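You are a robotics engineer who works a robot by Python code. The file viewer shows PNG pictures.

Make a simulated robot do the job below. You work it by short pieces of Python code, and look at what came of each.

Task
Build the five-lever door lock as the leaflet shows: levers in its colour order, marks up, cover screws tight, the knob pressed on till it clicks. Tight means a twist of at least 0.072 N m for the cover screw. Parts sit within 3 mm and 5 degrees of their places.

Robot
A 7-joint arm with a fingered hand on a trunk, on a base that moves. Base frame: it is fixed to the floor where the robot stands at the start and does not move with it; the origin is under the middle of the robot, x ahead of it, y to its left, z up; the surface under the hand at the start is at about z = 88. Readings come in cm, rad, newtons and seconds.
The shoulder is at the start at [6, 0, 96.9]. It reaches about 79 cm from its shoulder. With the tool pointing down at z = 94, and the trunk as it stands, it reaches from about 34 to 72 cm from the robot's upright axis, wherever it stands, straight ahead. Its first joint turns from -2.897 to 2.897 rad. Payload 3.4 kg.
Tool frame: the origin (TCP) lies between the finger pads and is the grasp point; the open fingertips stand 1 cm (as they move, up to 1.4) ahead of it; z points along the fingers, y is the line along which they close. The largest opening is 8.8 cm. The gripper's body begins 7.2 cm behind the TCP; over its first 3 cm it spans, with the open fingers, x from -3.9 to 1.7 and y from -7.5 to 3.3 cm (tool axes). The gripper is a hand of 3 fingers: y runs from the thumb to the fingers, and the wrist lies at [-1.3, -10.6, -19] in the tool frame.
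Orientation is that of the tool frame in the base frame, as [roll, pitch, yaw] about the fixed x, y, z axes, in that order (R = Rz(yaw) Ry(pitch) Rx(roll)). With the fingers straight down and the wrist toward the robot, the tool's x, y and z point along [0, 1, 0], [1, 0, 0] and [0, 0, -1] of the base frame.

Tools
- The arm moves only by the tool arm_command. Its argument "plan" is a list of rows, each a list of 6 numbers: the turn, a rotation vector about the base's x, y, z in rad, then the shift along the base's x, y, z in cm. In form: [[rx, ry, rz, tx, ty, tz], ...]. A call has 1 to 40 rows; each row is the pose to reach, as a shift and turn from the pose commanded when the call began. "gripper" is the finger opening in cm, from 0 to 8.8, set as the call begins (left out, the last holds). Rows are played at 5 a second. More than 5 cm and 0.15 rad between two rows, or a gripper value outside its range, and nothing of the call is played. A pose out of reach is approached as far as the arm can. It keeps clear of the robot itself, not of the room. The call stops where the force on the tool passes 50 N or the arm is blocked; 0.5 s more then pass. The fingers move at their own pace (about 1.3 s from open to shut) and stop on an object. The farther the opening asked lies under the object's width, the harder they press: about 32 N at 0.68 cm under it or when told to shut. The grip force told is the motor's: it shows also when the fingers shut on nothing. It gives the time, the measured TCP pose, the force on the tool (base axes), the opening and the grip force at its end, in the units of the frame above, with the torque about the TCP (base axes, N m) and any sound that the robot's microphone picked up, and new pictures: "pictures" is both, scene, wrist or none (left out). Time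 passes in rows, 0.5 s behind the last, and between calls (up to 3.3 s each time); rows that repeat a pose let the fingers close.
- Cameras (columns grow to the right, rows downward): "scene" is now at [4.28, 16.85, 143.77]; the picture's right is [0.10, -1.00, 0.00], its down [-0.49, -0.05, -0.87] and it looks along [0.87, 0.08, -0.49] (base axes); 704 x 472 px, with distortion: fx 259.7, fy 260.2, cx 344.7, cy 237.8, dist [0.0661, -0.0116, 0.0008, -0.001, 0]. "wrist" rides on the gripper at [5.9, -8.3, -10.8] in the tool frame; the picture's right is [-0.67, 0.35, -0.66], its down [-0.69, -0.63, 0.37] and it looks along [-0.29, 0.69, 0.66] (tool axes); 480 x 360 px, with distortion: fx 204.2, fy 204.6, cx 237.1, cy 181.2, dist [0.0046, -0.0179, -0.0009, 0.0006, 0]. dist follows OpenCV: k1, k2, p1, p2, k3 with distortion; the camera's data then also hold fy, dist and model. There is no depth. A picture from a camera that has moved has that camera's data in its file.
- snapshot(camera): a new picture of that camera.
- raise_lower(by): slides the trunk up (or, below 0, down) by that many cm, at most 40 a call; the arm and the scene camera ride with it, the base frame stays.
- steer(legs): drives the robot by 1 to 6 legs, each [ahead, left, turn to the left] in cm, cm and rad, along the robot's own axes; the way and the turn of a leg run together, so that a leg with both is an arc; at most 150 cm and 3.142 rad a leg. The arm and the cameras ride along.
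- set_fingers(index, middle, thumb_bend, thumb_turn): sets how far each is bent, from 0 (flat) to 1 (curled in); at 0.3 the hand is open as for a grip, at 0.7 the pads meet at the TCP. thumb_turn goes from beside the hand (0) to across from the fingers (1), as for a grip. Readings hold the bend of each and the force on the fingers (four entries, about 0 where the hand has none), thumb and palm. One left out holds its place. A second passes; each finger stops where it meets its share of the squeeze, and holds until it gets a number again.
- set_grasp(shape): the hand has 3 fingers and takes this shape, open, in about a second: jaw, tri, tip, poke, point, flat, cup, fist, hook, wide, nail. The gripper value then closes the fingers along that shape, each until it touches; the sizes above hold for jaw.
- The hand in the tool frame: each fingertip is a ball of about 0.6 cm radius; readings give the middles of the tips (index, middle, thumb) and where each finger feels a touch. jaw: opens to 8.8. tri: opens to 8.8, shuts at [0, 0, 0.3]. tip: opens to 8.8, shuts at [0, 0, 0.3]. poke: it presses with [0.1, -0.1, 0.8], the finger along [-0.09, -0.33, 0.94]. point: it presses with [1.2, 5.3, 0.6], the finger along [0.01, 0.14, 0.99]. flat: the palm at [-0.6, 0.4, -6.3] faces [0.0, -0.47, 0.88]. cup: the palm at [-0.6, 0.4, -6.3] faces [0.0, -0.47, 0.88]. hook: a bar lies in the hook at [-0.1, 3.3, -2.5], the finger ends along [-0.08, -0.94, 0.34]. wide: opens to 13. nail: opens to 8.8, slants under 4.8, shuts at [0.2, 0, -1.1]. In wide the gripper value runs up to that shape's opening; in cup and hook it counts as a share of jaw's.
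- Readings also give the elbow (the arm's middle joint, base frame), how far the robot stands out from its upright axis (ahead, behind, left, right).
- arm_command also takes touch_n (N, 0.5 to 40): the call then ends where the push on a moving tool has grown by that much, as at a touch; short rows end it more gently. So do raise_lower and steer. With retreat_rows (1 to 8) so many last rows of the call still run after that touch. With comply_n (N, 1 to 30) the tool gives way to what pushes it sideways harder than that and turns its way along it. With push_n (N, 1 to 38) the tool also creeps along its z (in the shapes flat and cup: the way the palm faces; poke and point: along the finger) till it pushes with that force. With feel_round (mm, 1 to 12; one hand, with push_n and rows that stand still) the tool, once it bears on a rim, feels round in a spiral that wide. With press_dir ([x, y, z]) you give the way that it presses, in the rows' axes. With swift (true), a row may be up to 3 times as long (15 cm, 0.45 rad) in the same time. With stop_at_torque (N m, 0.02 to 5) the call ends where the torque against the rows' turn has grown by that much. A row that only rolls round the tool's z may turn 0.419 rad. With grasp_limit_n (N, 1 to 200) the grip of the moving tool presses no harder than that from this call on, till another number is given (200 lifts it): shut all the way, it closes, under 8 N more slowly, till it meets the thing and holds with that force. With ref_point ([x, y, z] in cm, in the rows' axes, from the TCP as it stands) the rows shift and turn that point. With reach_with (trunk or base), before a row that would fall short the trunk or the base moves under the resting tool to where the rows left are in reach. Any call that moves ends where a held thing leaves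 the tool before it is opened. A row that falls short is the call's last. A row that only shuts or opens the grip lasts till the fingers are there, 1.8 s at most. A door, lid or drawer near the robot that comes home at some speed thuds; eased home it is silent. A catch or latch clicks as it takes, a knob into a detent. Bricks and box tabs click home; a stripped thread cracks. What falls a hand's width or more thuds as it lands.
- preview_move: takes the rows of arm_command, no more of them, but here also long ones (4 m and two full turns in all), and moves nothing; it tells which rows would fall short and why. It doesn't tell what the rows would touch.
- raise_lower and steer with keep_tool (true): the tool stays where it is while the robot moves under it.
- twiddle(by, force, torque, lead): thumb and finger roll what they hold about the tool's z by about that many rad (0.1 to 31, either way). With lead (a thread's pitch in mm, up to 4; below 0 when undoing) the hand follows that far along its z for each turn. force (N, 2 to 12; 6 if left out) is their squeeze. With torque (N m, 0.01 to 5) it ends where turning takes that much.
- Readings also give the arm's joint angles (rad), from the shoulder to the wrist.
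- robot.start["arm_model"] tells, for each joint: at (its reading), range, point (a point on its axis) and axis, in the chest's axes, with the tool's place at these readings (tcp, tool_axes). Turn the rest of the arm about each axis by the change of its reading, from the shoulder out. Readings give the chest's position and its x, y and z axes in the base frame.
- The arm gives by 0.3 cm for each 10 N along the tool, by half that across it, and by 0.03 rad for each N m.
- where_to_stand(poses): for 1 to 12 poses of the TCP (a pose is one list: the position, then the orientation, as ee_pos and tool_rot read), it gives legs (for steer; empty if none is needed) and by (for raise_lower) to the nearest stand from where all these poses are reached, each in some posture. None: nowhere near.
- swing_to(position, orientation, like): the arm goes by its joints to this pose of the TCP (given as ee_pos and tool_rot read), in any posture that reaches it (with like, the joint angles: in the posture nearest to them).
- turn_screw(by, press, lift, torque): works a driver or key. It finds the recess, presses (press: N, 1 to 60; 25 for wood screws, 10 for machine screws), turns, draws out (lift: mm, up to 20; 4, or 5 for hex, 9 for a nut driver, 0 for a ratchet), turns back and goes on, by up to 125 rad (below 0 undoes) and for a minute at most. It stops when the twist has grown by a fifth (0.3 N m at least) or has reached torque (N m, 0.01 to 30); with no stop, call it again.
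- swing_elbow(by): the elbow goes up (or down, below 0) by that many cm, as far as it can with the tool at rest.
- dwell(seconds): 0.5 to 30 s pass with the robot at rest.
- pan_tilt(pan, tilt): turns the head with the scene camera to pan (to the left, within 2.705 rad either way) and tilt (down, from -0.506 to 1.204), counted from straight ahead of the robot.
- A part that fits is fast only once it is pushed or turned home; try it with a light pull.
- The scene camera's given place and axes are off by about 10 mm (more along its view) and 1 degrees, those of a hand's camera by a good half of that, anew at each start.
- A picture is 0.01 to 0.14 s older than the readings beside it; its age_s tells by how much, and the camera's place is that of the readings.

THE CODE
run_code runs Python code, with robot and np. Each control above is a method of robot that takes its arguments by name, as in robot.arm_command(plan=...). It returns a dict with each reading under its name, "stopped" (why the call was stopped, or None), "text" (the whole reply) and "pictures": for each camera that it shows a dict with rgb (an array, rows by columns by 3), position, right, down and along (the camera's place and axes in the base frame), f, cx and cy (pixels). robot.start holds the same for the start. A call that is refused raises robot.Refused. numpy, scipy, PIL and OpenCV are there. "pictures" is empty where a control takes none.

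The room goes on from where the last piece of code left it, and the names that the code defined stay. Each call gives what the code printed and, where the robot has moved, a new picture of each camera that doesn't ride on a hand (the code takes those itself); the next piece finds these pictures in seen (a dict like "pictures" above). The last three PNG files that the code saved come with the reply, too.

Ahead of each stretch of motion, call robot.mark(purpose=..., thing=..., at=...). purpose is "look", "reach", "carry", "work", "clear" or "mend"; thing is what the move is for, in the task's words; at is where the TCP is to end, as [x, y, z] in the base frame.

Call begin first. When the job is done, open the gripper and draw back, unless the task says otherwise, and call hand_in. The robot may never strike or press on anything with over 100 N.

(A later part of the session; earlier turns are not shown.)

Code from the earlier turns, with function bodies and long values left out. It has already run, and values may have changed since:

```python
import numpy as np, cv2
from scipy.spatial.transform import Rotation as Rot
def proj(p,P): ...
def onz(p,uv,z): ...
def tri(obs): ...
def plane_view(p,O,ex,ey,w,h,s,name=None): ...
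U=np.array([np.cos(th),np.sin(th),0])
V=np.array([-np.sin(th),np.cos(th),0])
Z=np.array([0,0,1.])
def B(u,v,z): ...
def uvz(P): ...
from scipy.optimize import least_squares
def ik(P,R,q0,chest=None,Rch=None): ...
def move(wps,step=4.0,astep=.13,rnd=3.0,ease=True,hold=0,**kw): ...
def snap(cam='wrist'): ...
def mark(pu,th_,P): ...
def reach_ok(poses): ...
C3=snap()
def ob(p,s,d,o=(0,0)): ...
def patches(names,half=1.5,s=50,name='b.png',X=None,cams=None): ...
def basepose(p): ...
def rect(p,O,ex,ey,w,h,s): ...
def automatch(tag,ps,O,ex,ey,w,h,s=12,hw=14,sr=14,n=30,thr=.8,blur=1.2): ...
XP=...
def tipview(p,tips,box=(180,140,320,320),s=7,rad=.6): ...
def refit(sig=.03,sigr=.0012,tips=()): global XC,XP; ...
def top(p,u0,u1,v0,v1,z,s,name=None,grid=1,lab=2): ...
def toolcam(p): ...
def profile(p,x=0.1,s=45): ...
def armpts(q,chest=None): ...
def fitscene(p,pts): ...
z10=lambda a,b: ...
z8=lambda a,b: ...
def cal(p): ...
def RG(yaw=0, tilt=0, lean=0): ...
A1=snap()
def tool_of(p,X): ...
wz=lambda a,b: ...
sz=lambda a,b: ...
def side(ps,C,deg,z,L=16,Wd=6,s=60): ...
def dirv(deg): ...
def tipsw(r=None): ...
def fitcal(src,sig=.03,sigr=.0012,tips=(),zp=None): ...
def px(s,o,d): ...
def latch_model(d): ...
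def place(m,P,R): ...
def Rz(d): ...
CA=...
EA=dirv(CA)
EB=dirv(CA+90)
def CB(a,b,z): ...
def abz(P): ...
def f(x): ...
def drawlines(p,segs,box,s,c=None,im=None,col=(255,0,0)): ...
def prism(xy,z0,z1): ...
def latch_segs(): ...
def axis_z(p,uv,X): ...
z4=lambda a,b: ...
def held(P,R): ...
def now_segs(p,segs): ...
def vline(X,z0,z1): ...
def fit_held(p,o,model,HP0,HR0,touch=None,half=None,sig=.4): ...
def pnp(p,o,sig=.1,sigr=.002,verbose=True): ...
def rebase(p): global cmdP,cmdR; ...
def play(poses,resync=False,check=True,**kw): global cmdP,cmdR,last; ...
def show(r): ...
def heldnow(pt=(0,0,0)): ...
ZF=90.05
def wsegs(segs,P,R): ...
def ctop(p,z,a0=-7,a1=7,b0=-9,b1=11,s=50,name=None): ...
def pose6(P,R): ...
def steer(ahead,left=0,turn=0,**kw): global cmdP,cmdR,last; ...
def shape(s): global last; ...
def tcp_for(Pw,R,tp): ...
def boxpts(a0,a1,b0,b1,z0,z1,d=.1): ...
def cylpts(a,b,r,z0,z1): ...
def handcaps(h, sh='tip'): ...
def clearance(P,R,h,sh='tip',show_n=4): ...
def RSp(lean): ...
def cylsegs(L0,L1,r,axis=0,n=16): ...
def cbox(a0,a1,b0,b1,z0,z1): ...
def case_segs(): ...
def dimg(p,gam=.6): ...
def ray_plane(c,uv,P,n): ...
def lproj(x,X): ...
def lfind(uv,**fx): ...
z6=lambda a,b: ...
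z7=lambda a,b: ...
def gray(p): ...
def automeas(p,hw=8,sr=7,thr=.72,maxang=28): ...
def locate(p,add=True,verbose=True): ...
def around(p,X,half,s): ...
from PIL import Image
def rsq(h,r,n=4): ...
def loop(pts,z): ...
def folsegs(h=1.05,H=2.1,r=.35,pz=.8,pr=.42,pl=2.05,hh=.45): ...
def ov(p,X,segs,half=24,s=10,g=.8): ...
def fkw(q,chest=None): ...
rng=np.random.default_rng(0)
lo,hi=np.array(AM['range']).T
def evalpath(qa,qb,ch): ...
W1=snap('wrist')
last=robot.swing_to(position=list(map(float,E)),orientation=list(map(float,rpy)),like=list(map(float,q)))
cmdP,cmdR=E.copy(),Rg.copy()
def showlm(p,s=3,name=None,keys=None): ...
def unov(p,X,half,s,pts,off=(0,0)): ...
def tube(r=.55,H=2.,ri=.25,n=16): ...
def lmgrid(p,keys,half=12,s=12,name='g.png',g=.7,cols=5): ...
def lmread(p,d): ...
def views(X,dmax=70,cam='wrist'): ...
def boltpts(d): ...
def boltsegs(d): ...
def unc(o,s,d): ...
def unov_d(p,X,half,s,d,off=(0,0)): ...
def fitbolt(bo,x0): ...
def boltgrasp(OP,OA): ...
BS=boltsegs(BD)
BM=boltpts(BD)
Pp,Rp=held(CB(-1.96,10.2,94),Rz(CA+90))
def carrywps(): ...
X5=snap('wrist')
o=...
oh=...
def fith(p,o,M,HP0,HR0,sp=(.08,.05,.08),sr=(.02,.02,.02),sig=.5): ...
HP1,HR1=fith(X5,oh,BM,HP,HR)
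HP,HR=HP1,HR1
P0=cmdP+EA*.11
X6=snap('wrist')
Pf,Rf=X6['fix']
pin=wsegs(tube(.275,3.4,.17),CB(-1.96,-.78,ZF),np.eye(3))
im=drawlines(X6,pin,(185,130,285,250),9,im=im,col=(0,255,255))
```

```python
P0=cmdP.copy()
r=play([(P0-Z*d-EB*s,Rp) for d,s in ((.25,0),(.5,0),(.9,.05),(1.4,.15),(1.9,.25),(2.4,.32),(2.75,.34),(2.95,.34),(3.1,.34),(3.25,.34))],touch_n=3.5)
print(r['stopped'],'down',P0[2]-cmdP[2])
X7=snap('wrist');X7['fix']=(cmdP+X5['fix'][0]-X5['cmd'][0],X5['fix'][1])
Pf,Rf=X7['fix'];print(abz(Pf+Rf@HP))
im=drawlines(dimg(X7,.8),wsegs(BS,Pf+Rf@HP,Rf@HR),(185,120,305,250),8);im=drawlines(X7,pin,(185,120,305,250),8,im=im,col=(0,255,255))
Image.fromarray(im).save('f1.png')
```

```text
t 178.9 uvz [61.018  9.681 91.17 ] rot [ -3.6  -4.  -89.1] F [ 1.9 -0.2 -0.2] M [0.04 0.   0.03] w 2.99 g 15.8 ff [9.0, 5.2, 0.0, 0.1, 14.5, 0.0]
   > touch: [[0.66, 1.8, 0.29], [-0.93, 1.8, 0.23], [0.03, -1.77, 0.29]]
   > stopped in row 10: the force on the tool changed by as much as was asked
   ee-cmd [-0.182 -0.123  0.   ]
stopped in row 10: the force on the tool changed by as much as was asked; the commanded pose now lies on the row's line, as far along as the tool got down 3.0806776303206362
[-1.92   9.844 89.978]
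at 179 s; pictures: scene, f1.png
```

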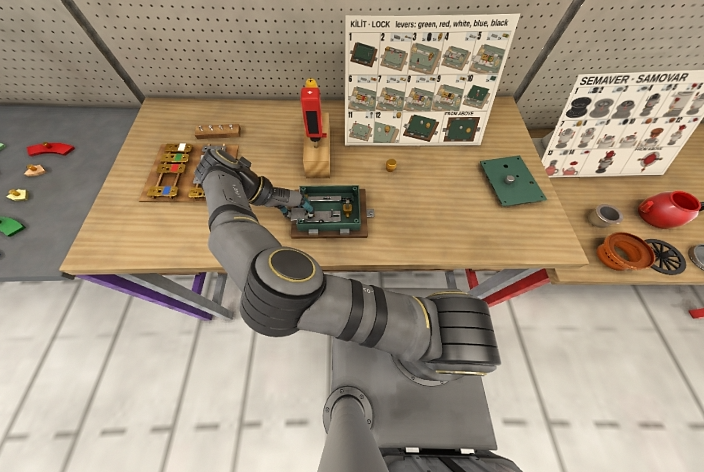

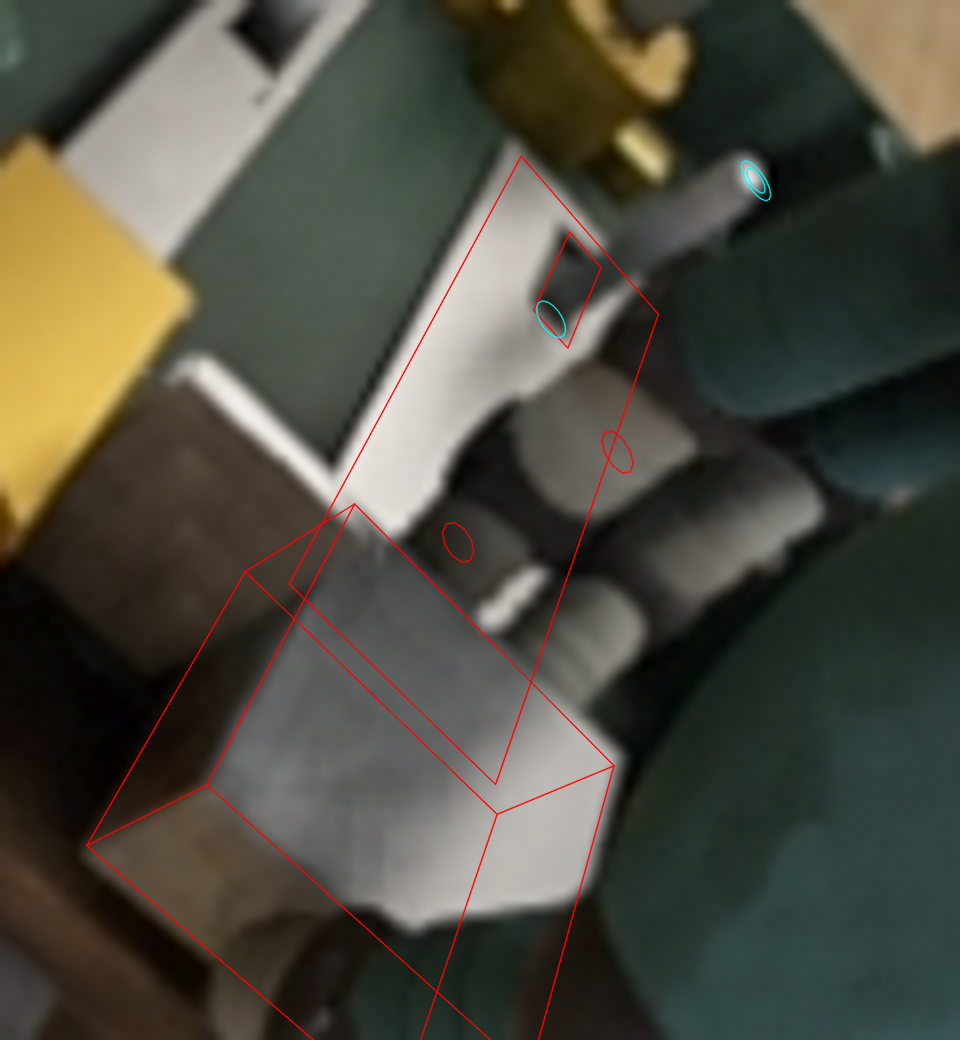

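```python
P0=cmdP.copy()
mark('clear','bolt',P0+Z*7)
play([(P0,cmdR)],gripper=3.9)
play([(P0+Z*.5+EB*.04,cmdR),(P0+Z*1.6+EB*.08,cmdR),(P0+Z*3.6+EB*.4,cmdR),(P0+Z*5.6+EB*1.5,cmdR),(P0+Z*6.6+EB*2.4,cmdR)])
X8=snap('wrist');X8['fix']=(cmdP+X5['fix'][0]-X5['cmd'][0],X5['fix'][1])
im=drawlines(dimg(X8,.7),wsegs(BS,CB(-1.95,9.82,ZF),Rz(CA+90)),(135,110,265,240),8);Image.fromarray(im).save('f1.png')
ims=[top(p,66,90,29,54,89.3,28) for p in (A1,C3)]
Image.fromarray(np.hstack(ims)).save('f2.png')
for v in views(B(80,47,89.3),62): print(v)
```

```text
t 180.1 uvz [61.03  9.69 91.15] rot [ -3.6  -4.4 -89.2] F [0.4 0.1 0.1] M [ 0.02 -0.    0.04] w 3.8 g 0.1 ff [0.0, 0.1, 0.0, 0.0, 0.0, 0.1]
   > mean force: [0.35, 0.02, -0.01]
   ee-cmd [-0.17  -0.115 -0.02 ]
t 181.8 uvz [60.843 12.088 97.91 ] rot [ -3.6  -4.4 -89.2] F [-0.5 -0.3  0.1] M [ 0.03  0.   -0.01] w 3.84 g 0.1 ff [0.0, 0.1, 0.0, 0.0, 0.0, 0.1]
   ee-cmd [-0.32  -0.116  0.14 ]
(np.float64(32.4), 'A1', [178.0, 60.0], [78.0, 20.0, 108.0])
(np.float64(44.2), 'C3', [217.0, 83.0], [62.0, 13.0, 111.0])
at 182 s; pictures: scene, f1.png, f2.png
```

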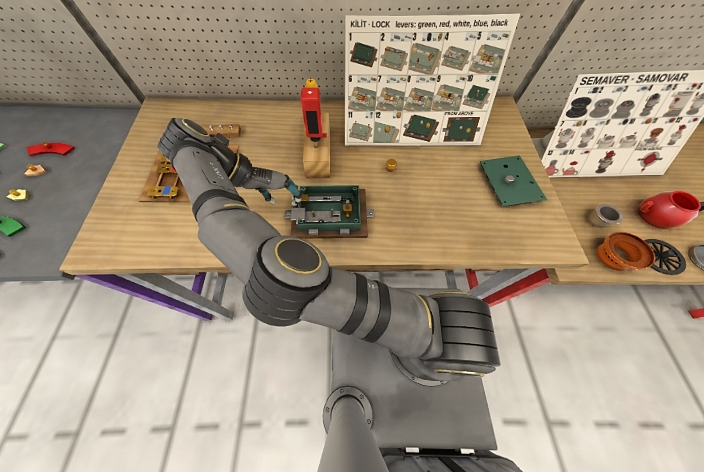

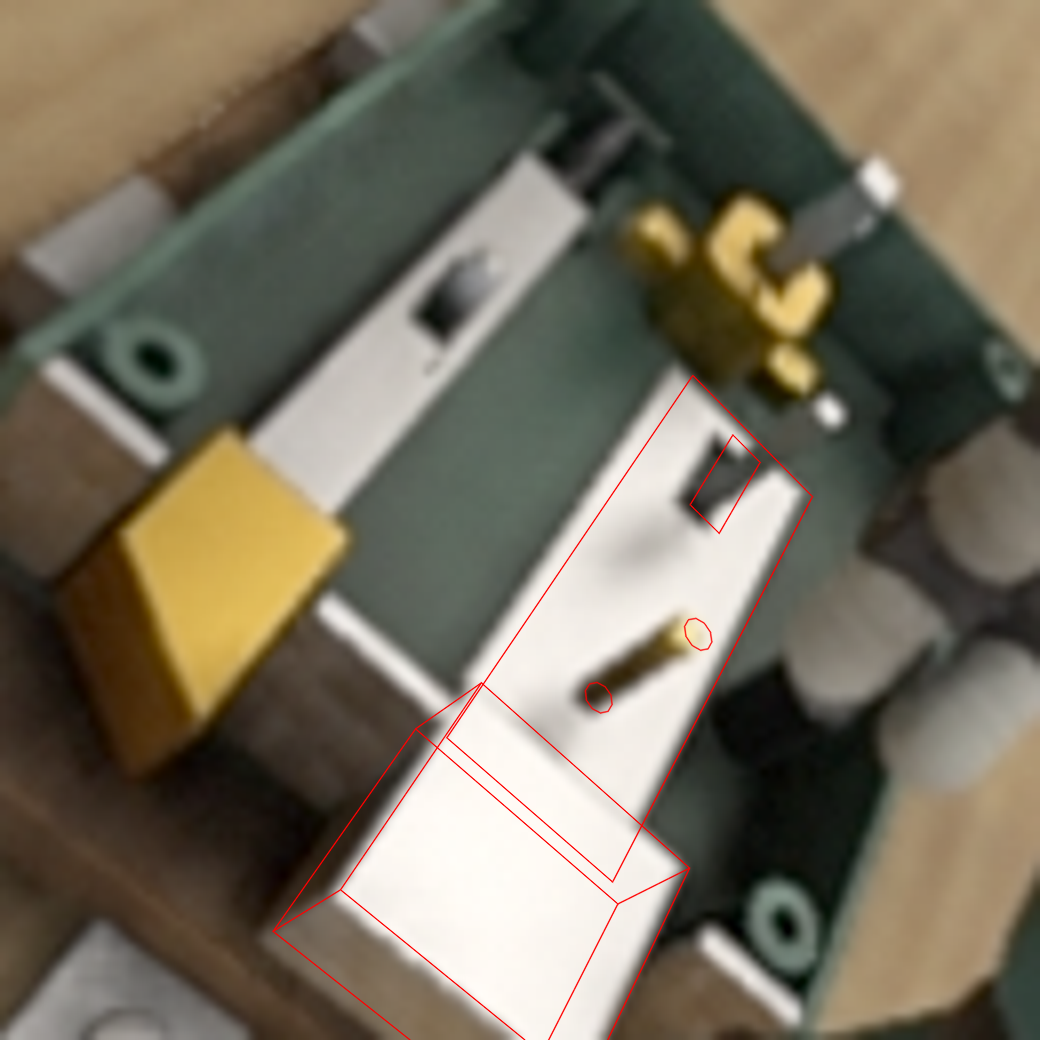

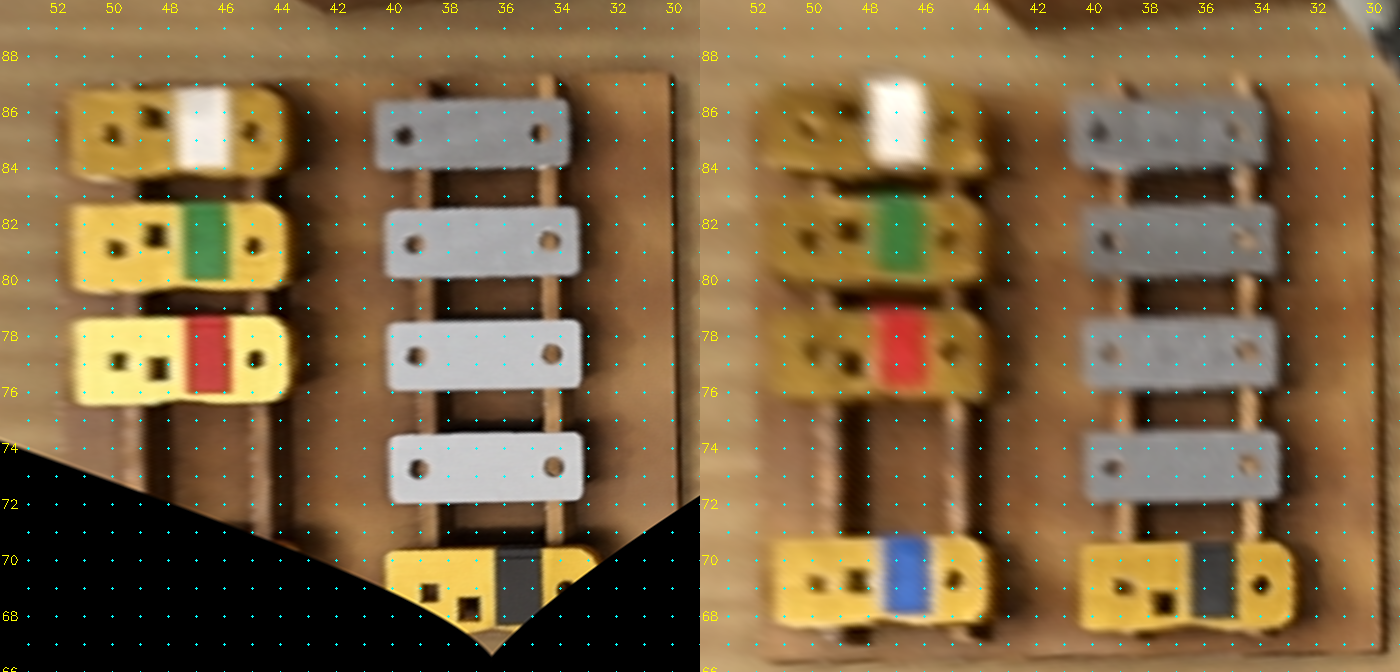

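```python
qs=np.array(last['joint angles']);ch0=np.array(last['chest position']);print(qs,uvz(ch0))
chA=B(27.7,22,ch0[2])
RL=RG(90.5,0,0);E=B(79,46,97)
print('ride along, then swing')
def cands(qs,E,R,ch,n=100,top_=6):
    res=[]
    for k in range(n):
        q,e=ik(E,R,rng.uniform(lo,hi),chest=ch)
        if e<.1 and q[1]>0 and abs(q[0])<2:
            o=evalpath(qs,q,ch);L=np.linalg.norm(np.diff(o[:,:3],axis=0),axis=1).sum();res.append((L,q,o))
    for L,q,o in sorted(res,key=lambda t:t[0])[:top_]:
        print(round(L),np.round(q,2),'elb',np.round(o[-1,3:6]),'tcp rng',np.round(o[:,:3].min(0)),np.round(o[:,:3].max(0)),round(o[:,-1].max(),2))
    return sorted(res,key=lambda t:t[0])
cands(qs,E,RL,chA)
print('keep tool, then swing')
q=qs.copy()
for t in np.linspace(0,1,12)[1:]:
    q,e=ik(cmdP,cmdR,q,chest=ch0+(chA-ch0)*t)
    print(np.round(q,2),round(e,2))
cands(q,E,RL,chA);
```

```text
[ 1.642 -1.094  2.032  1.068  0.309  1.836  2.1  ] [ 24.328 -18.841 107.05 ]
ride along, then swing
74 [ 0.37  0.96  1.1   1.33 -0.27  0.97 -1.1 ] elb [ 56.  17. 121.] tcp rng [62. 42. 97.] [ 79.  56. 128.] -0.97
75 [ 0.34  0.92  1.03  1.33 -0.17  0.96 -1.15] elb [ 55.  18. 121.] tcp rng [62. 42. 97.] [ 79.  56. 128.] -0.96
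75 [ 0.34  0.92  1.02  1.33 -0.17  0.96 -1.15] elb [ 55.  18. 121.] tcp rng [62. 42. 97.] [ 79.  56. 128.] -0.96
75 [ 0.33  0.92  1.02  1.33 -0.17  0.96 -1.15] elb [ 55.  18. 122.] tcp rng [62. 42. 97.] [ 79.  56. 128.] -0.96
75 [ 0.42  1.08  1.27  1.33 -0.49  1.01 -0.98] elb [ 56.  15. 118.] tcp rng [62. 40. 97.] [ 80.  56. 128.] -0.97
75 [ 0.31  0.88  0.96  1.33 -0.1   0.96 -1.19] elb [ 55.  18. 122.] tcp rng [62. 42. 97.] [ 79.  57. 128.] -0.96
keep tool, then swing
[ 1.56 -1.02  1.99  1.29  0.26  1.72  2.04] 0.0
[ 1.48 -0.95  1.94  1.49  0.22  1.62  2.  ] 0.0
[ 1.42 -0.88  1.88  1.66  0.18  1.52  1.96] 0.0
[ 1.36 -0.83  1.82  1.81  0.14  1.43  1.93] 0.0
[ 1.32 -0.78  1.74  1.94  0.09  1.35  1.89] 0.0
[ 1.28 -0.74  1.67  2.05  0.05  1.27  1.85] 0.0
[ 1.26 -0.71  1.58  2.16  0.    1.19  1.81] 0.0
[ 1.25 -0.68  1.5   2.24 -0.04  1.1   1.76] 0.0
[ 1.26 -0.66  1.42  2.31 -0.09  1.02  1.7 ] 0.0
[ 1.3  -0.64  1.35  2.37 -0.14  0.93  1.64] 0.0
[ 1.37 -0.61  1.29  2.4  -0.2   0.84  1.58] 0.0
42 [ 0.41  1.04  1.22  1.33 -0.41  1.   -1.02] elb [ 56.  16. 119.] tcp rng [61. 12. 97.] [ 79.  46. 104.] -0.94
42 [ 0.43  1.1   1.3   1.33 -0.52  1.02 -0.96] elb [ 57.  15. 118.] tcp rng [61. 12. 97.] [ 79.  46. 104.] -0.94
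42 [ 0.43  1.12  1.32  1.33 -0.56  1.03 -0.94] elb [ 57.  15. 118.] tcp rng [61. 12. 97.] [ 79.  46. 104.] -0.94
42 [ 0.44  1.13  1.33  1.33 -0.57  1.03 -0.93] elb [ 57.  15. 118.] tcp rng [61. 12. 97.] [ 79.  46. 104.] -0.94
42 [ 0.44  1.14  1.35  1.33 -0.6   1.04 -0.92] elb [ 57.  15. 117.] tcp rng [61. 12. 97.] [ 79.  46. 104.] -0.94
42 [ 0.44  1.14  1.36  1.33 -0.6   1.04 -0.92] elb [ 57.  15. 117.] tcp rng [61. 12. 97.] [ 79.  46. 104.] -0.94
at 182 s; pictures: none, as the robot has not moved
```

```python
mark('reach','green lever',B(81.3,47.6,89.5))
steer(3.3,40.8,keep_tool=True)
print(last['joint angles'])
qs=np.array(last['joint angles']);ch=np.array(last['chest position'])
E=B(80,46,96.5)
res=cands(qs,E,RL,ch,top_=10)
```

```text
t 190.4 uvz [61.008 11.755 97.73 ] rot [ -3.7  -4.2 -88.8] F [ 0.3 -0.4 -0.4] M [-0.01  0.    0.03] w 3.84 g 0.0 ff [0.1, 0.0, 0.0, 0.0, 0.1, 0.1]
chest [ 27.499  21.43  107.13 ] [23.49, 26.01, 0.182]
[1.342, -0.567, 1.281, 2.407, -0.25, 0.843, 1.632]
43 [ 0.32  1.01  1.09  1.24 -0.3   1.   -1.09] elb [ 56.  17. 120.] tcp rng [61. 12. 97.] [ 80.  46. 104.] -0.95
43 [ 0.3   0.99  1.04  1.24 -0.24  0.99 -1.12] elb [ 56.  18. 120.] tcp rng [61. 12. 97.] [ 80.  46. 104.] -0.95
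43 [ 0.29  0.97  1.01  1.24 -0.21  0.99 -1.14] elb [ 56.  18. 120.] tcp rng [61. 12. 97.] [ 80.  46. 105.] -0.95
43 [ 0.27  0.94  0.96  1.24 -0.14  0.98 -1.18] elb [ 56.  18. 121.] tcp rng [61. 12. 97.] [ 80.  46. 105.] -0.95
43 [ 0.36  1.09  1.21  1.24 -0.45  1.02 -1.02] elb [ 57.  16. 118.] tcp rng [61. 12. 97.] [ 80.  46. 104.] -0.95
43 [ 0.24  0.91  0.89  1.24 -0.06  0.98 -1.22] elb [ 55.  19. 121.] tcp rng [61. 12. 97.] [ 80.  46. 105.] -0.95
43 [ 0.23  0.9   0.87  1.24 -0.04  0.98 -1.23] elb [ 55.  19. 122.] tcp rng [61. 12. 97.] [ 80.  46. 105.] -0.95
44 [ 0.11  0.81  0.63  1.24  0.2   0.99 -1.36] elb [ 54.  21. 123.] tcp rng [61. 12. 97.] [ 80.  46. 105.] -0.94
44 [ 0.04  0.79  0.52  1.24  0.31  1.   -1.41] elb [ 54.  22. 123.] tcp rng [61. 12. 97.] [ 80.  46. 105.] -0.94
44 [ 0.01  0.77  0.47  1.24  0.35  1.01 -1.44] elb [ 54.  23. 124.] tcp rng [61. 12. 97.] [ 80.  46. 106.] -0.93
at 190 s; pictures: scene
```

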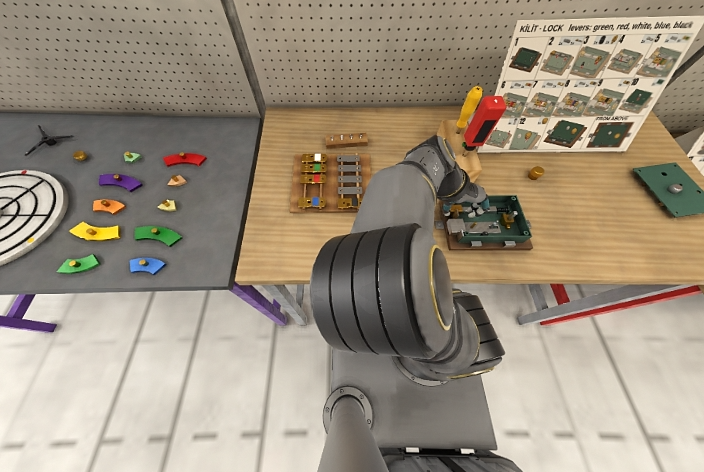

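```python
E=B(82,46.5,96)
q,e=ik(E,RL,np.array([0.04,0.79,0.52,1.24,0.31,1.,-1.41]));print(q,e)
caps=np.vstack(list(handcaps(2.5,'jaw').values()))
drv=np.array([B(80.7,5.6,z) for z in np.arange(95,110.5,.5)])
mn=[]
for t in np.linspace(0,1,21):
    P,R,pts=fkw(qs+(q-qs)*t);X=caps[:,:3]@R.T+P
    mn.append(round(float((np.linalg.norm(X[:,None]-drv[None],axis=2).min(1)-caps[:,3]).min()-2.6),1))
print(mn)
def swing(E,R,q):
    global last,cmdP,cmdR
    last=robot.swing_to(position=list(map(float,E)),orientation=list(map(float,Rot.from_matrix(R).as_euler('xyz'))),like=list(map(float,q)));show(last);print(last['joint angles'])
    cmdP,cmdR=E.copy(),R.copy();print(uvz(np.array(last['ee_pos'])-E))
if min(mn)>4:
    mark('reach','green lever',B(81.3,47.6,89.5))
    swing(E,RL,q)
    Y1=snap('wrist');Y1['fix']=Y1['cmd'];showlm(Y1,3,'l1.png')
```

```text
[-0.005  0.88   0.493  1.088  0.279  1.05  -1.393] 1.0757914545855959e-05
[15.6, 13.7, 12.8, 12.9, 13.3, 14.2, 15.4, 16.7, 18.3, 19.5, 19.9, 20.3, 20.7, 20.5, 20.1, 19.9, 20.0, 20.3, 20.9, 21.9, 23.2]
t 193.7 uvz [82.024 46.463 95.95 ] rot [ 0.1  0.1 90.3] F [-0.3  0.1 -0.4] M [0.   0.   0.01] w 3.84 g 0.0 ff [0.1, 0.1, 0.1, 0.0, 0.1, 0.1]
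[0.003, 0.876, 0.504, 1.096, 0.271, 1.045, -1.389]
[ 0.024 -0.037 -0.05 ]
at 194 s; pictures: scene, l1.png
```

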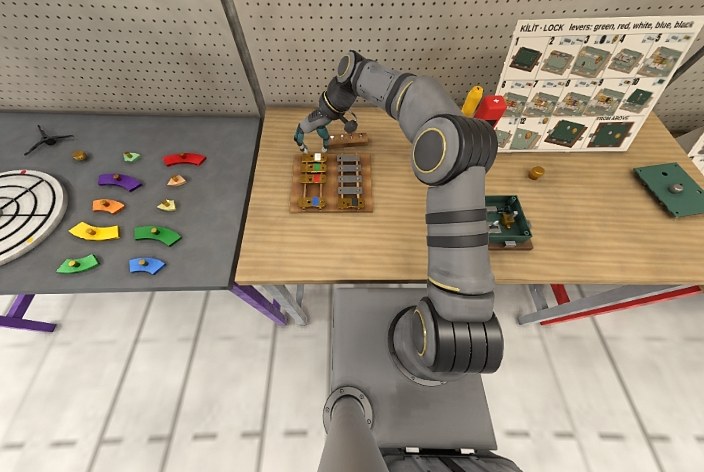

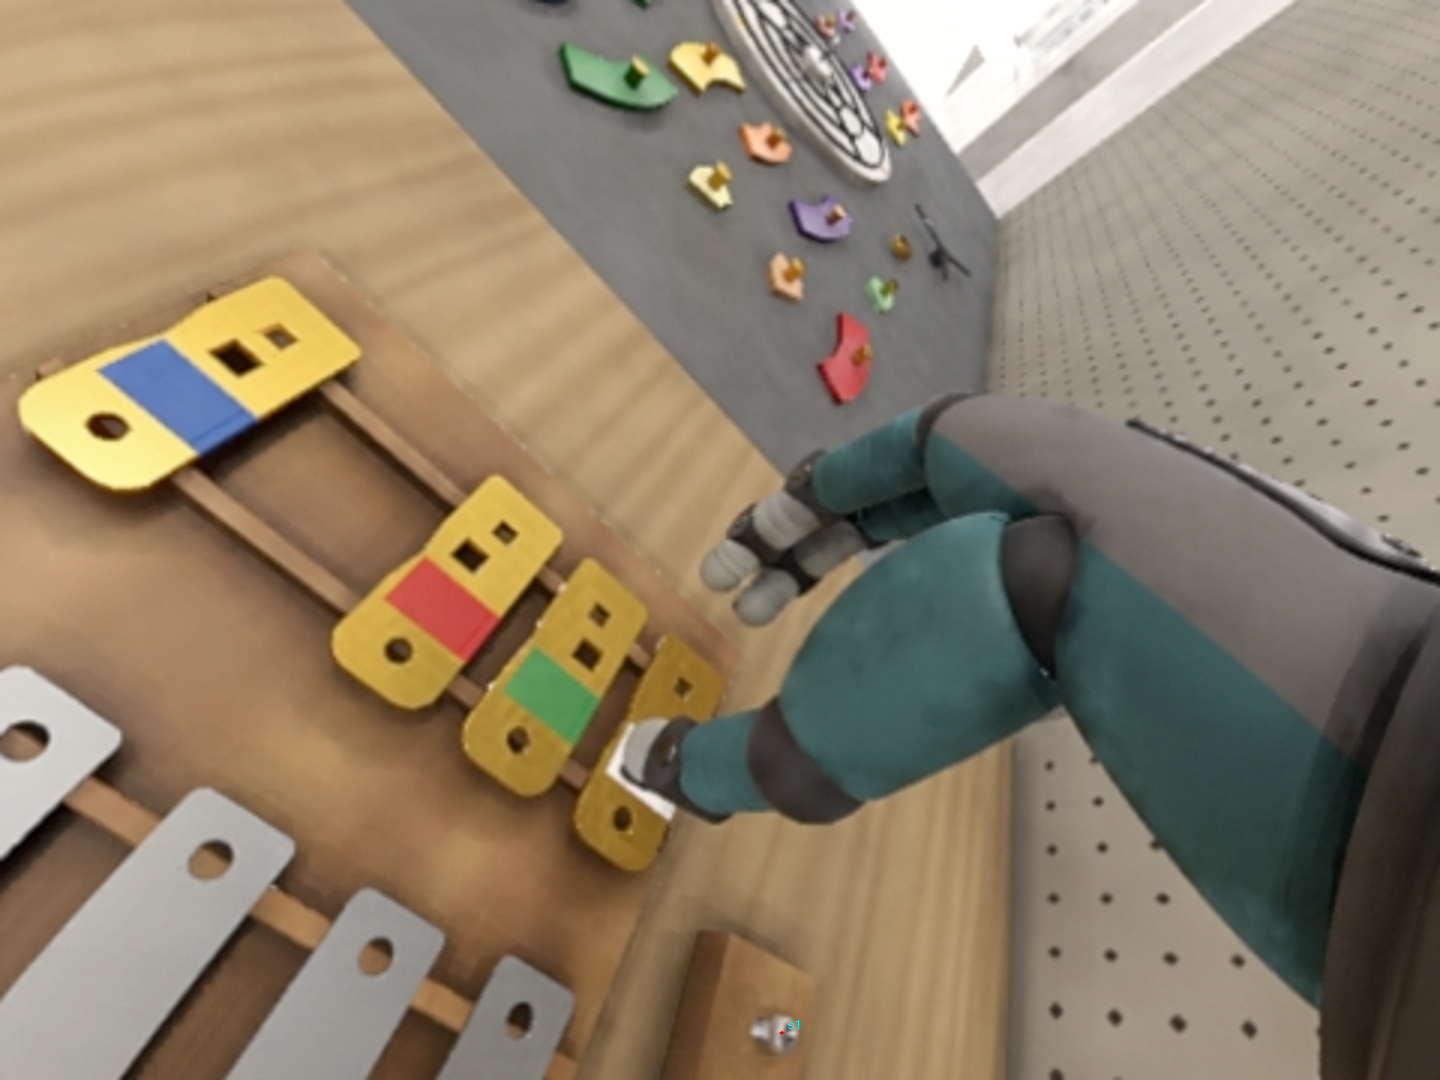

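```python
o1={k:(np.array(v)+.5)/3-.5 for k,v in dict(gP=(517.5,740),gS=(599,613),rP=(398,650),rS=(504,531),wP=(622.5,819),wS=(682.5,686),bP=(106,426),bS=(279,337),s1L=(24,740),s2L=(211,860),s3L=(375,955),s4L=(520,1018)).items()}
def fromtop(p,x,y,u1=90,v1=54,s=28,z=89.3): return proj(cal(p),B(u1-y/s,v1-x/s,z))
oa=dict(gP=(254,246),gS=(116,248),rP=(256,359),rS=(119,362),wP=(251,131),wS=(113,134),s1L=(418,469),s2L=(416,356),s3L=(414,244),s4L=(403,135))
for k in oa:
    X=tri([(cal(Y1),o1[k]),(cal(A1),fromtop(A1,*oa[k]))]);print(k,uvz(X[0] if isinstance(X,tuple) else X))
for z in (89.1,89.3,89.5):
    Xs={k:uvz(onz(cal(Y1),v,z)) for k,v in o1.items()}
    print(z,[round(float(np.linalg.norm(Xs[c+'P']-Xs[c+'S'])),2) for c in 'grwb'],np.round(np.diff([Xs[k][0] for k in ('bP','rP','gP','wP')]),2),np.round(np.diff([Xs[k][0] for k in ('s1L','s2L','s3L','s4L')]),2))
top(Y1,66,88,36,53,89.3,50,'f1.png');
```

```text
gP [81.202 44.676 89.498]
gS [81.12  49.62  89.449]
rP [77.19  44.613 89.484]
rS [77.069 49.529 89.437]
wP [85.244 44.729 89.54 ]
wS [85.14  49.67  89.483]
s1L [73.284 39.003 89.365]
s2L [77.306 39.049 89.394]
s3L [81.283 39.137 89.379]
s4L [85.169 39.525 89.394]
89.1 [5.02, 5.0, 5.03, 4.93] [8.23 4.13 4.16] [4.09 4.04 3.97]
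89.3 [4.97, 4.94, 4.97, 4.87] [8.14 4.08 4.11] [4.04 3.99 3.93]
89.5 [4.91, 4.88, 4.91, 4.81] [8.04 4.03 4.06] [3.99 3.94 3.88]
at 194 s; pictures: f1.png
```

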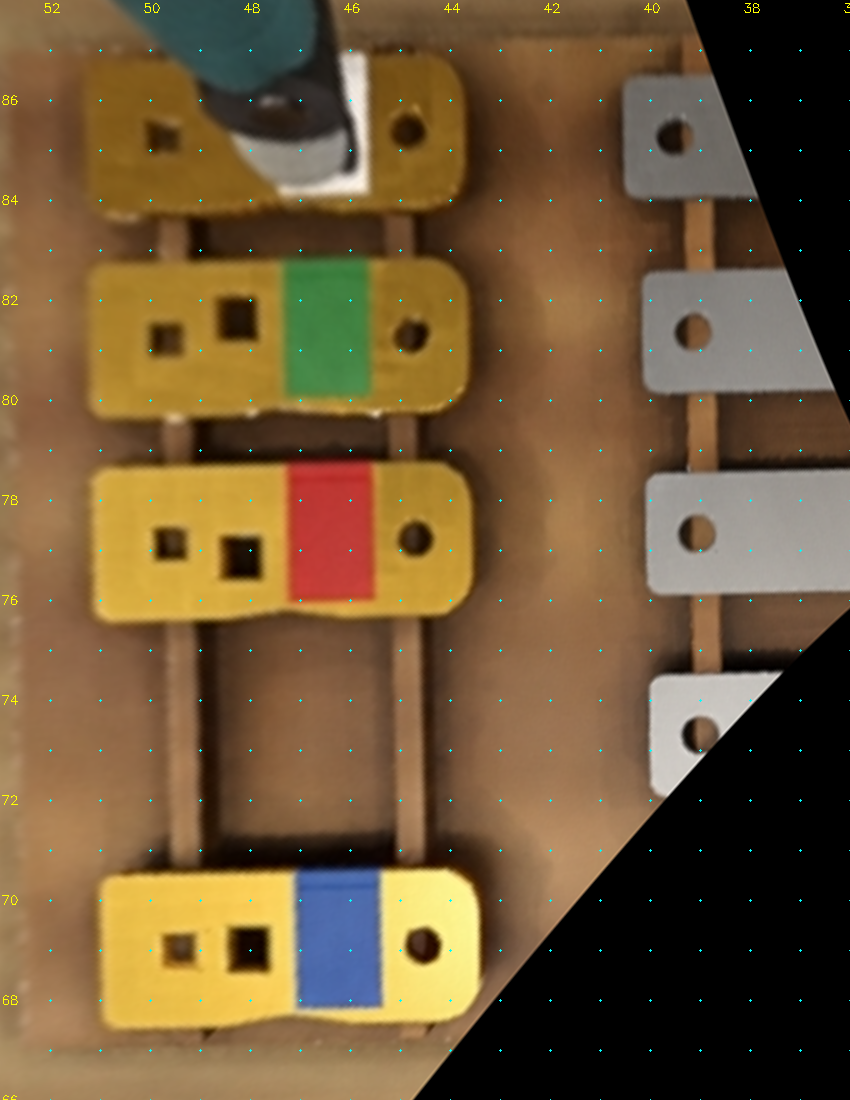

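```python
print(uvz(XP['rkFR']),uvz(XP['rkBR']))
from scipy.ndimage import map_coordinates
def circ(cx,cy,r,n=16): return [(cx+r*np.cos(t),cy+r*np.sin(t)) for t in np.linspace(0,2*np.pi,n,endpoint=False)]
def rectp(x0,x1,y0,y1): return [(x0,y0),(x1,y0),(x1,y1),(x0,y1)]
# part frame: origin pivot hole (top face), x to the stump hole, y toward the robot
LEV=dict(D=4.84,x0=-1.13,x1=6.42,w=1.5,t=.3,
  loops=[[(-1.13,-.6),(-.9,-1.15),(-.3,-1.5),(6.2,-1.5),(6.42,-1.3),(6.42,1.35),(6.2,1.55),(4,1.55),(2.5,1.42),(1,1.5),(-.3,1.5),(-.9,1.15),(-1.13,.6)],circ(0,0,.34),rectp(4.5,5.18,-.33,.33)])
SPC=dict(D=4.8,x0=-1.0,x1=5.8,w=1.22,t=.13,
  loops=[[(-1,-1.05),(-.82,-1.22),(5.62,-1.22),(5.8,-1.05),(5.8,1.05),(5.62,1.22),(-.82,1.22),(-1,1.05)],circ(0,0,.38),circ(4.8,0,.38)])
def psegs(M): return sum([loop(l,0) for l in M['loops']],[])
def partview(p,P,R,s=80,c=None,g=.8,draw=None,x0=-2,x1=7.5,w=2.3):
    c=c or cal(p);c=dict(c);c['rgb']=dimg(p,g)['rgb']
    im=np.ascontiguousarray(plane_view(c,P+R@np.array([x1,-w,0]),-R[:,0],R[:,1],x1-x0,2*w,s))
    if draw:
        for l in draw['loops']:
            q=np.array([((x1-x)*s-.5,(y+w)*s-.5) for x,y in l]);cv2.polylines(im,[(q*16).astype(np.int32)],True,(255,0,0),1,cv2.LINE_AA,4)
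    return im
ZL=89.55;ZS=89.38
PARTS={}
for k,n in dict(g='green',r='red',w='white',b='blue').items():
    a=onz(cal(Y1),o1[k+'P'],ZL);b=onz(cal(Y1),o1[k+'S'],ZL);d=uvz(b-a);PARTS[n]=(a,np.degrees(np.arctan2(d[1],d[0])));print(n,uvz(a),PARTS[n][1])
Image.fromarray(np.vstack([np.hstack([partview(Y1,PARTS[n][0],Rz(PARTS[n][1]),75,draw=LEV) for n in ns]) for ns in (('green','red'),('white','blue'))])).save('f1.png')
```

```text
[66.928 30.236 88.273] [87.873 30.658 88.331]
green [81.213 44.662 89.55 ] 91.34922878726802
red [77.194 44.589 89.55 ] 91.61076257939324
white [85.263 44.732 89.55 ] 91.83764660956814
blue [69.174 44.425 89.55 ] 90.70116489231005
at 194 s; pictures: f1.png
```

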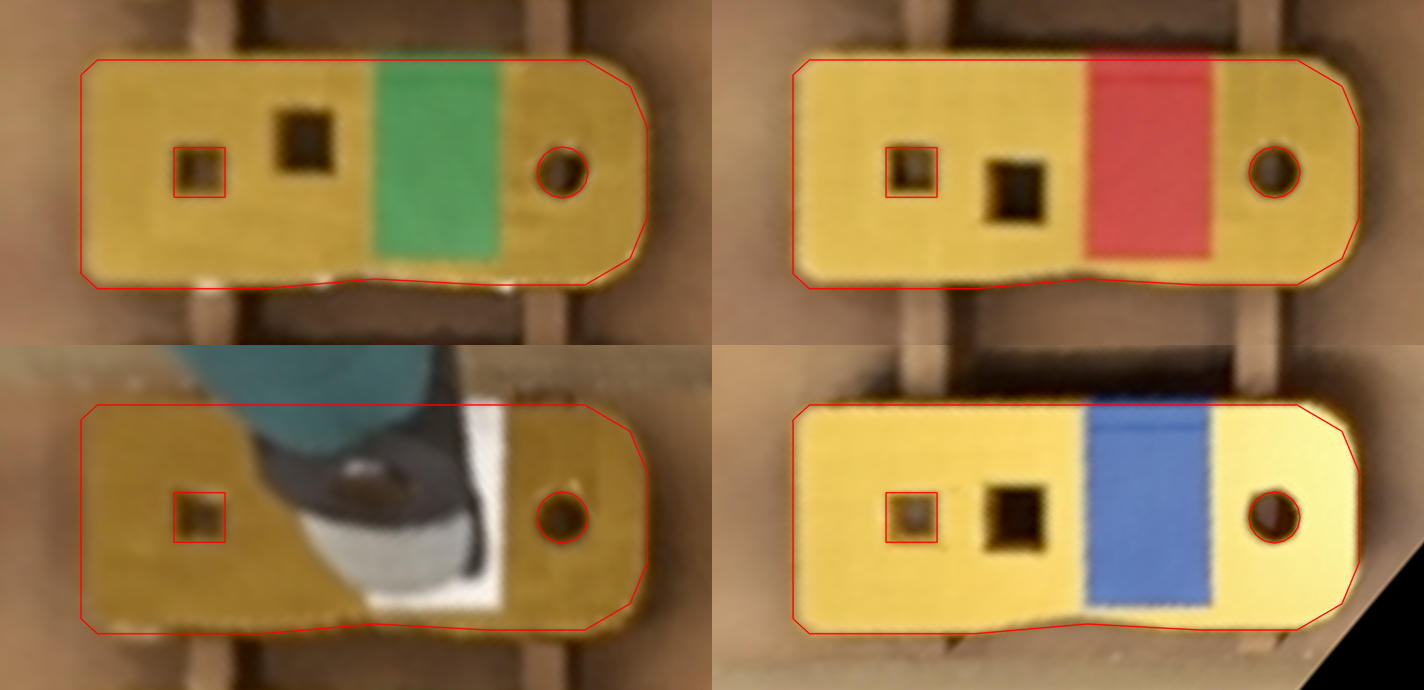

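```python
LEV['loops'][0]=[(-1.13,-.6),(-.93,-1.2),(-.3,-1.55),(6.2,-1.55),(6.4,-1.35),(6.4,1.35),(6.2,1.55),(4,1.55),(2.5,1.42),(1,1.52),(-.3,1.52),(-.93,1.2),(-1.13,.6)]
def plategrasp(P,A,M):
    R=RG(A,0,0.5);return P+Rz(A)@np.array([(M['x0']+M['x1'])/2,0,-M['t']/2])-R@np.array([-.1,-.03,.25]),R
OP,OA=PARTS['green'];M=LEV
Pg,Rg=plategrasp(OP,OA,M)
mark('reach','green lever',Pg)
move([(Pg+Z*3,Rg),(Pg+Z*1.4,Rg)],step=1.6,gripper=8.5)
Y2=snap('wrist');Y2['fix']=Y2['cmd'];print(last['fingertips'])
Image.fromarray(np.vstack([partview(Y2,OP,Rz(OA),100,draw=LEV),partview(Y2,PARTS['red'][0],Rz(PARTS['red'][1]),100,draw=LEV)])).save('f1.png')
```

```text
t 195.3 uvz [81.215 47.286 91.   ] rot [ 0.3 -0.3 91.1] F [-0.5 -0.   0.3] M [0.   0.01 0.02] w 8.21 g 0.1 ff [0.0, 0.0, 0.0, 0.0, 0.0, 0.0]
   ee-cmd [ 0.165 -0.046 -0.05 ]
[[0.58, 4.79, 0.31], [-0.9, 4.79, 0.36], [0.04, -4.9, 0.16]]
at 195 s; pictures: scene, f1.png
```

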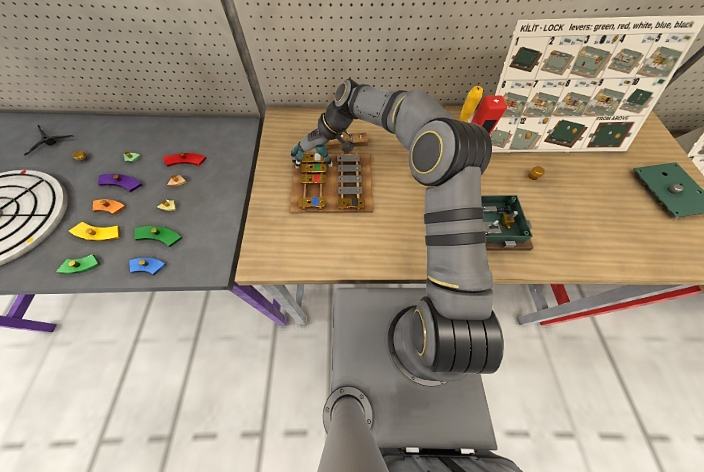

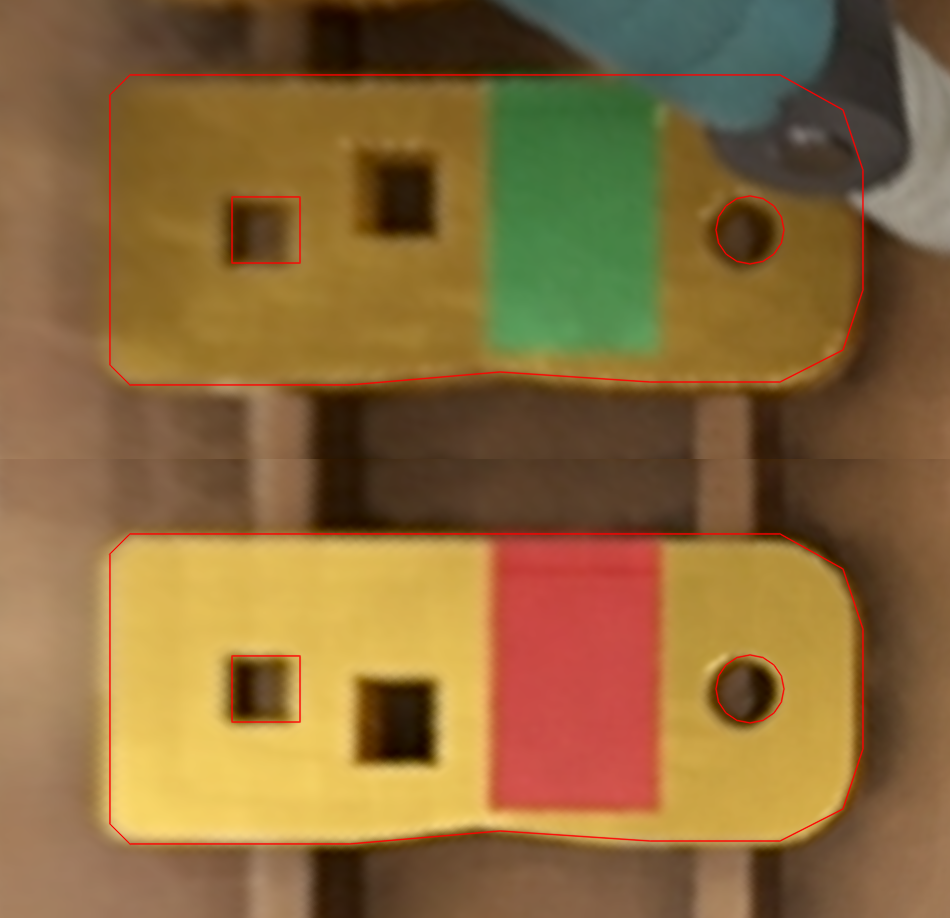

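```python
for n in PARTS: PARTS[n]=(PARTS[n][0]+V*.04+Z*.02-U*.02,PARTS[n][1])
OP,OA=PARTS['green'];Pg,Rg=plategrasp(OP,OA,M)
play([(Pg+Z*.7,Rg),(Pg+Z*.2,Rg),(Pg,Rg)])
play([(Pg,Rg)],gripper=6.6,grasp_limit_n=9)
print(last['fingertips'],last['touch'])
Y3=snap('wrist');Y3['fix']=Y3['cmd']
Image.fromarray(np.vstack([partview(Y3,OP,Rz(OA),100,draw=LEV),partview(Y3,PARTS['red'][0],Rz(PARTS['red'][1]),100,draw=LEV)])).save('f1.png')
```

```text
t 197.0 uvz [80.988 47.265 89.7  ] rot [ 0.2 -0.2 91.5] F [-0.4  1.4  0.5] M [-0.01  0.   -0.01] w 8.21 g 0.0 ff [0.0, 0.0, 0.0, 0.0, 0.1, 0.0]
   ee-cmd [-0.042 -0.107  0.03 ]
t 198.2 uvz [80.988 47.265 89.69 ] rot [ 0.2 -0.2 91.5] F [0.2 0.4 0.3] M [0.   0.02 0.01] w 7.19 g 9.0 ff [5.0, 2.6, 0.0, 0.1, 7.4, 0.0]
   > mean force: [0.17, 0.13, -0.05]
   > touch: [[0.51, 3.74, 0.24], [-0.88, 3.81, 0.34], [0.01, -3.59, 0.25]]
   ee-cmd [-0.042 -0.107  0.02 ]
[[0.55, 4.16, 0.39], [-0.89, 4.19, 0.36], [-0.01, -4.06, 0.26]] [[0.51, 3.74, 0.24], [-0.88, 3.81, 0.34], [0.01, -3.59, 0.25]]
at 198 s; pictures: scene, f1.png
```

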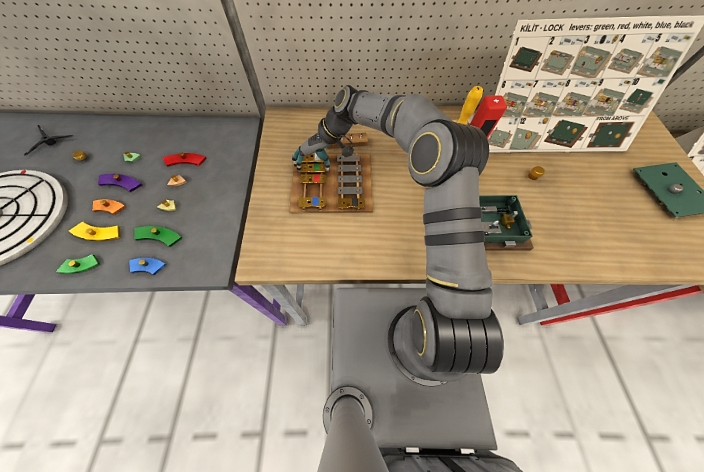

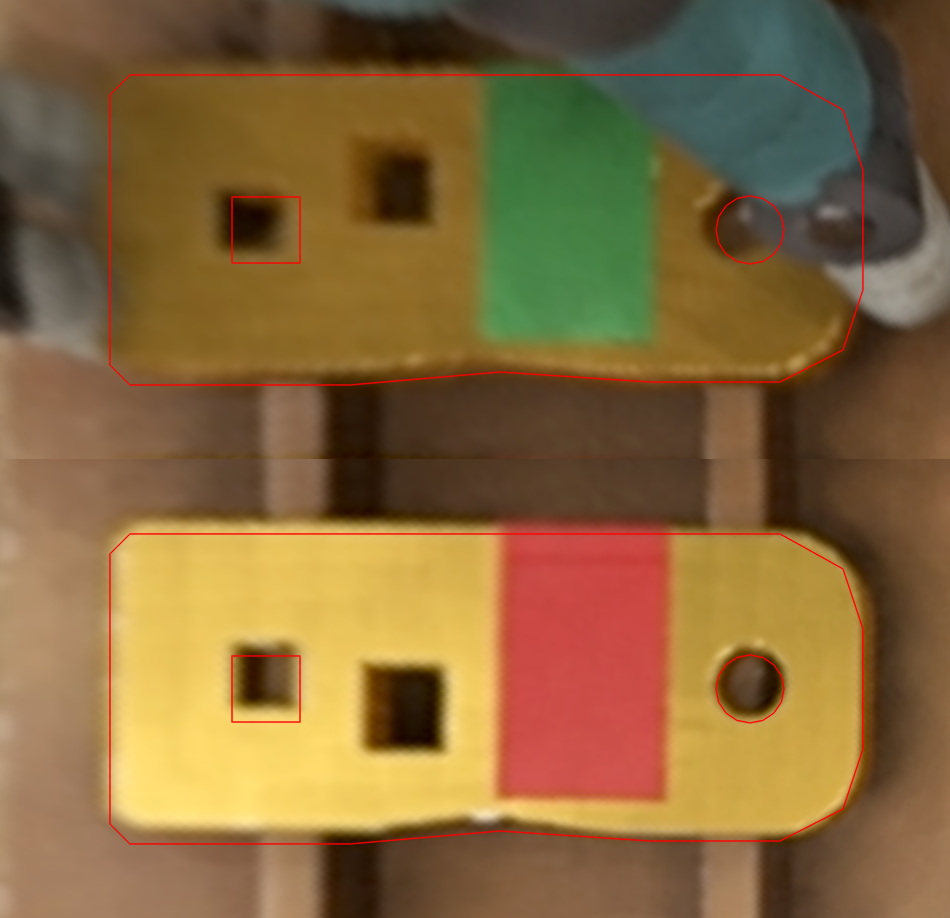

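```python
HR=Rg.T@Rz(OA);HP=Rg.T@(OP+dirv(OA)*.12+U*.07-Pg)
PIN=CB(-1.96,-.78,93.45)
Pp,Rp=held(PIN+Z*(3.3+.3),Rz(CA+90))
mark('carry','green lever',Pp-Z*4.6)
def tocase(Pg,Rg,Pp,Rp,**kw):
    return move([(Pg+Z*4.5,Rg),(B(68,24,98.5),Rp),(np.r_[Pp[:2],max(Pp[2]+1,97)]+V*1,Rp),(Pp,Rp)],step=4.8,rnd=4,**kw)
tocase(Pg,Rg,Pp,Rp)
Y4=snap('wrist');Y4['fix']=Y4['cmd']
showlm(Y4,3,'l1.png')
Pf,Rf=Y4['fix']
Image.fromarray(partview(Y4,Pf+Rf@HP,Rf@HR,100,draw=LEV)).save('f1.png')
print(last['fingertips'],last['touch'],last['joint angles'])
```

```text
t 202.2 uvz [60.884  3.623 96.99 ] rot [ 0.3 -0.2 90.9] F [-0.2  0.2  0. ] M [ 0.    0.01 -0.01] w 7.12 g 8.9 ff [4.6, 3.0, 0.0, 0.0, 7.7, 0.1]
   > touch: [[0.54, 3.83, 0.15], [-0.84, 3.86, 0.21], [-0.04, -3.54, 0.15]]
   ee-cmd [ 0.017  0.164 -0.16 ]
[[0.55, 4.16, 0.39], [-0.89, 4.19, 0.36], [-0.01, -4.06, 0.26]] [[0.54, 3.83, 0.15], [-0.84, 3.86, 0.21], [-0.04, -3.54, 0.15]] [1.082, 0.396, 0.349, 1.775, 0.337, 1.464, -2.424]
at 202 s; pictures: scene, l1.png, f1.png
```

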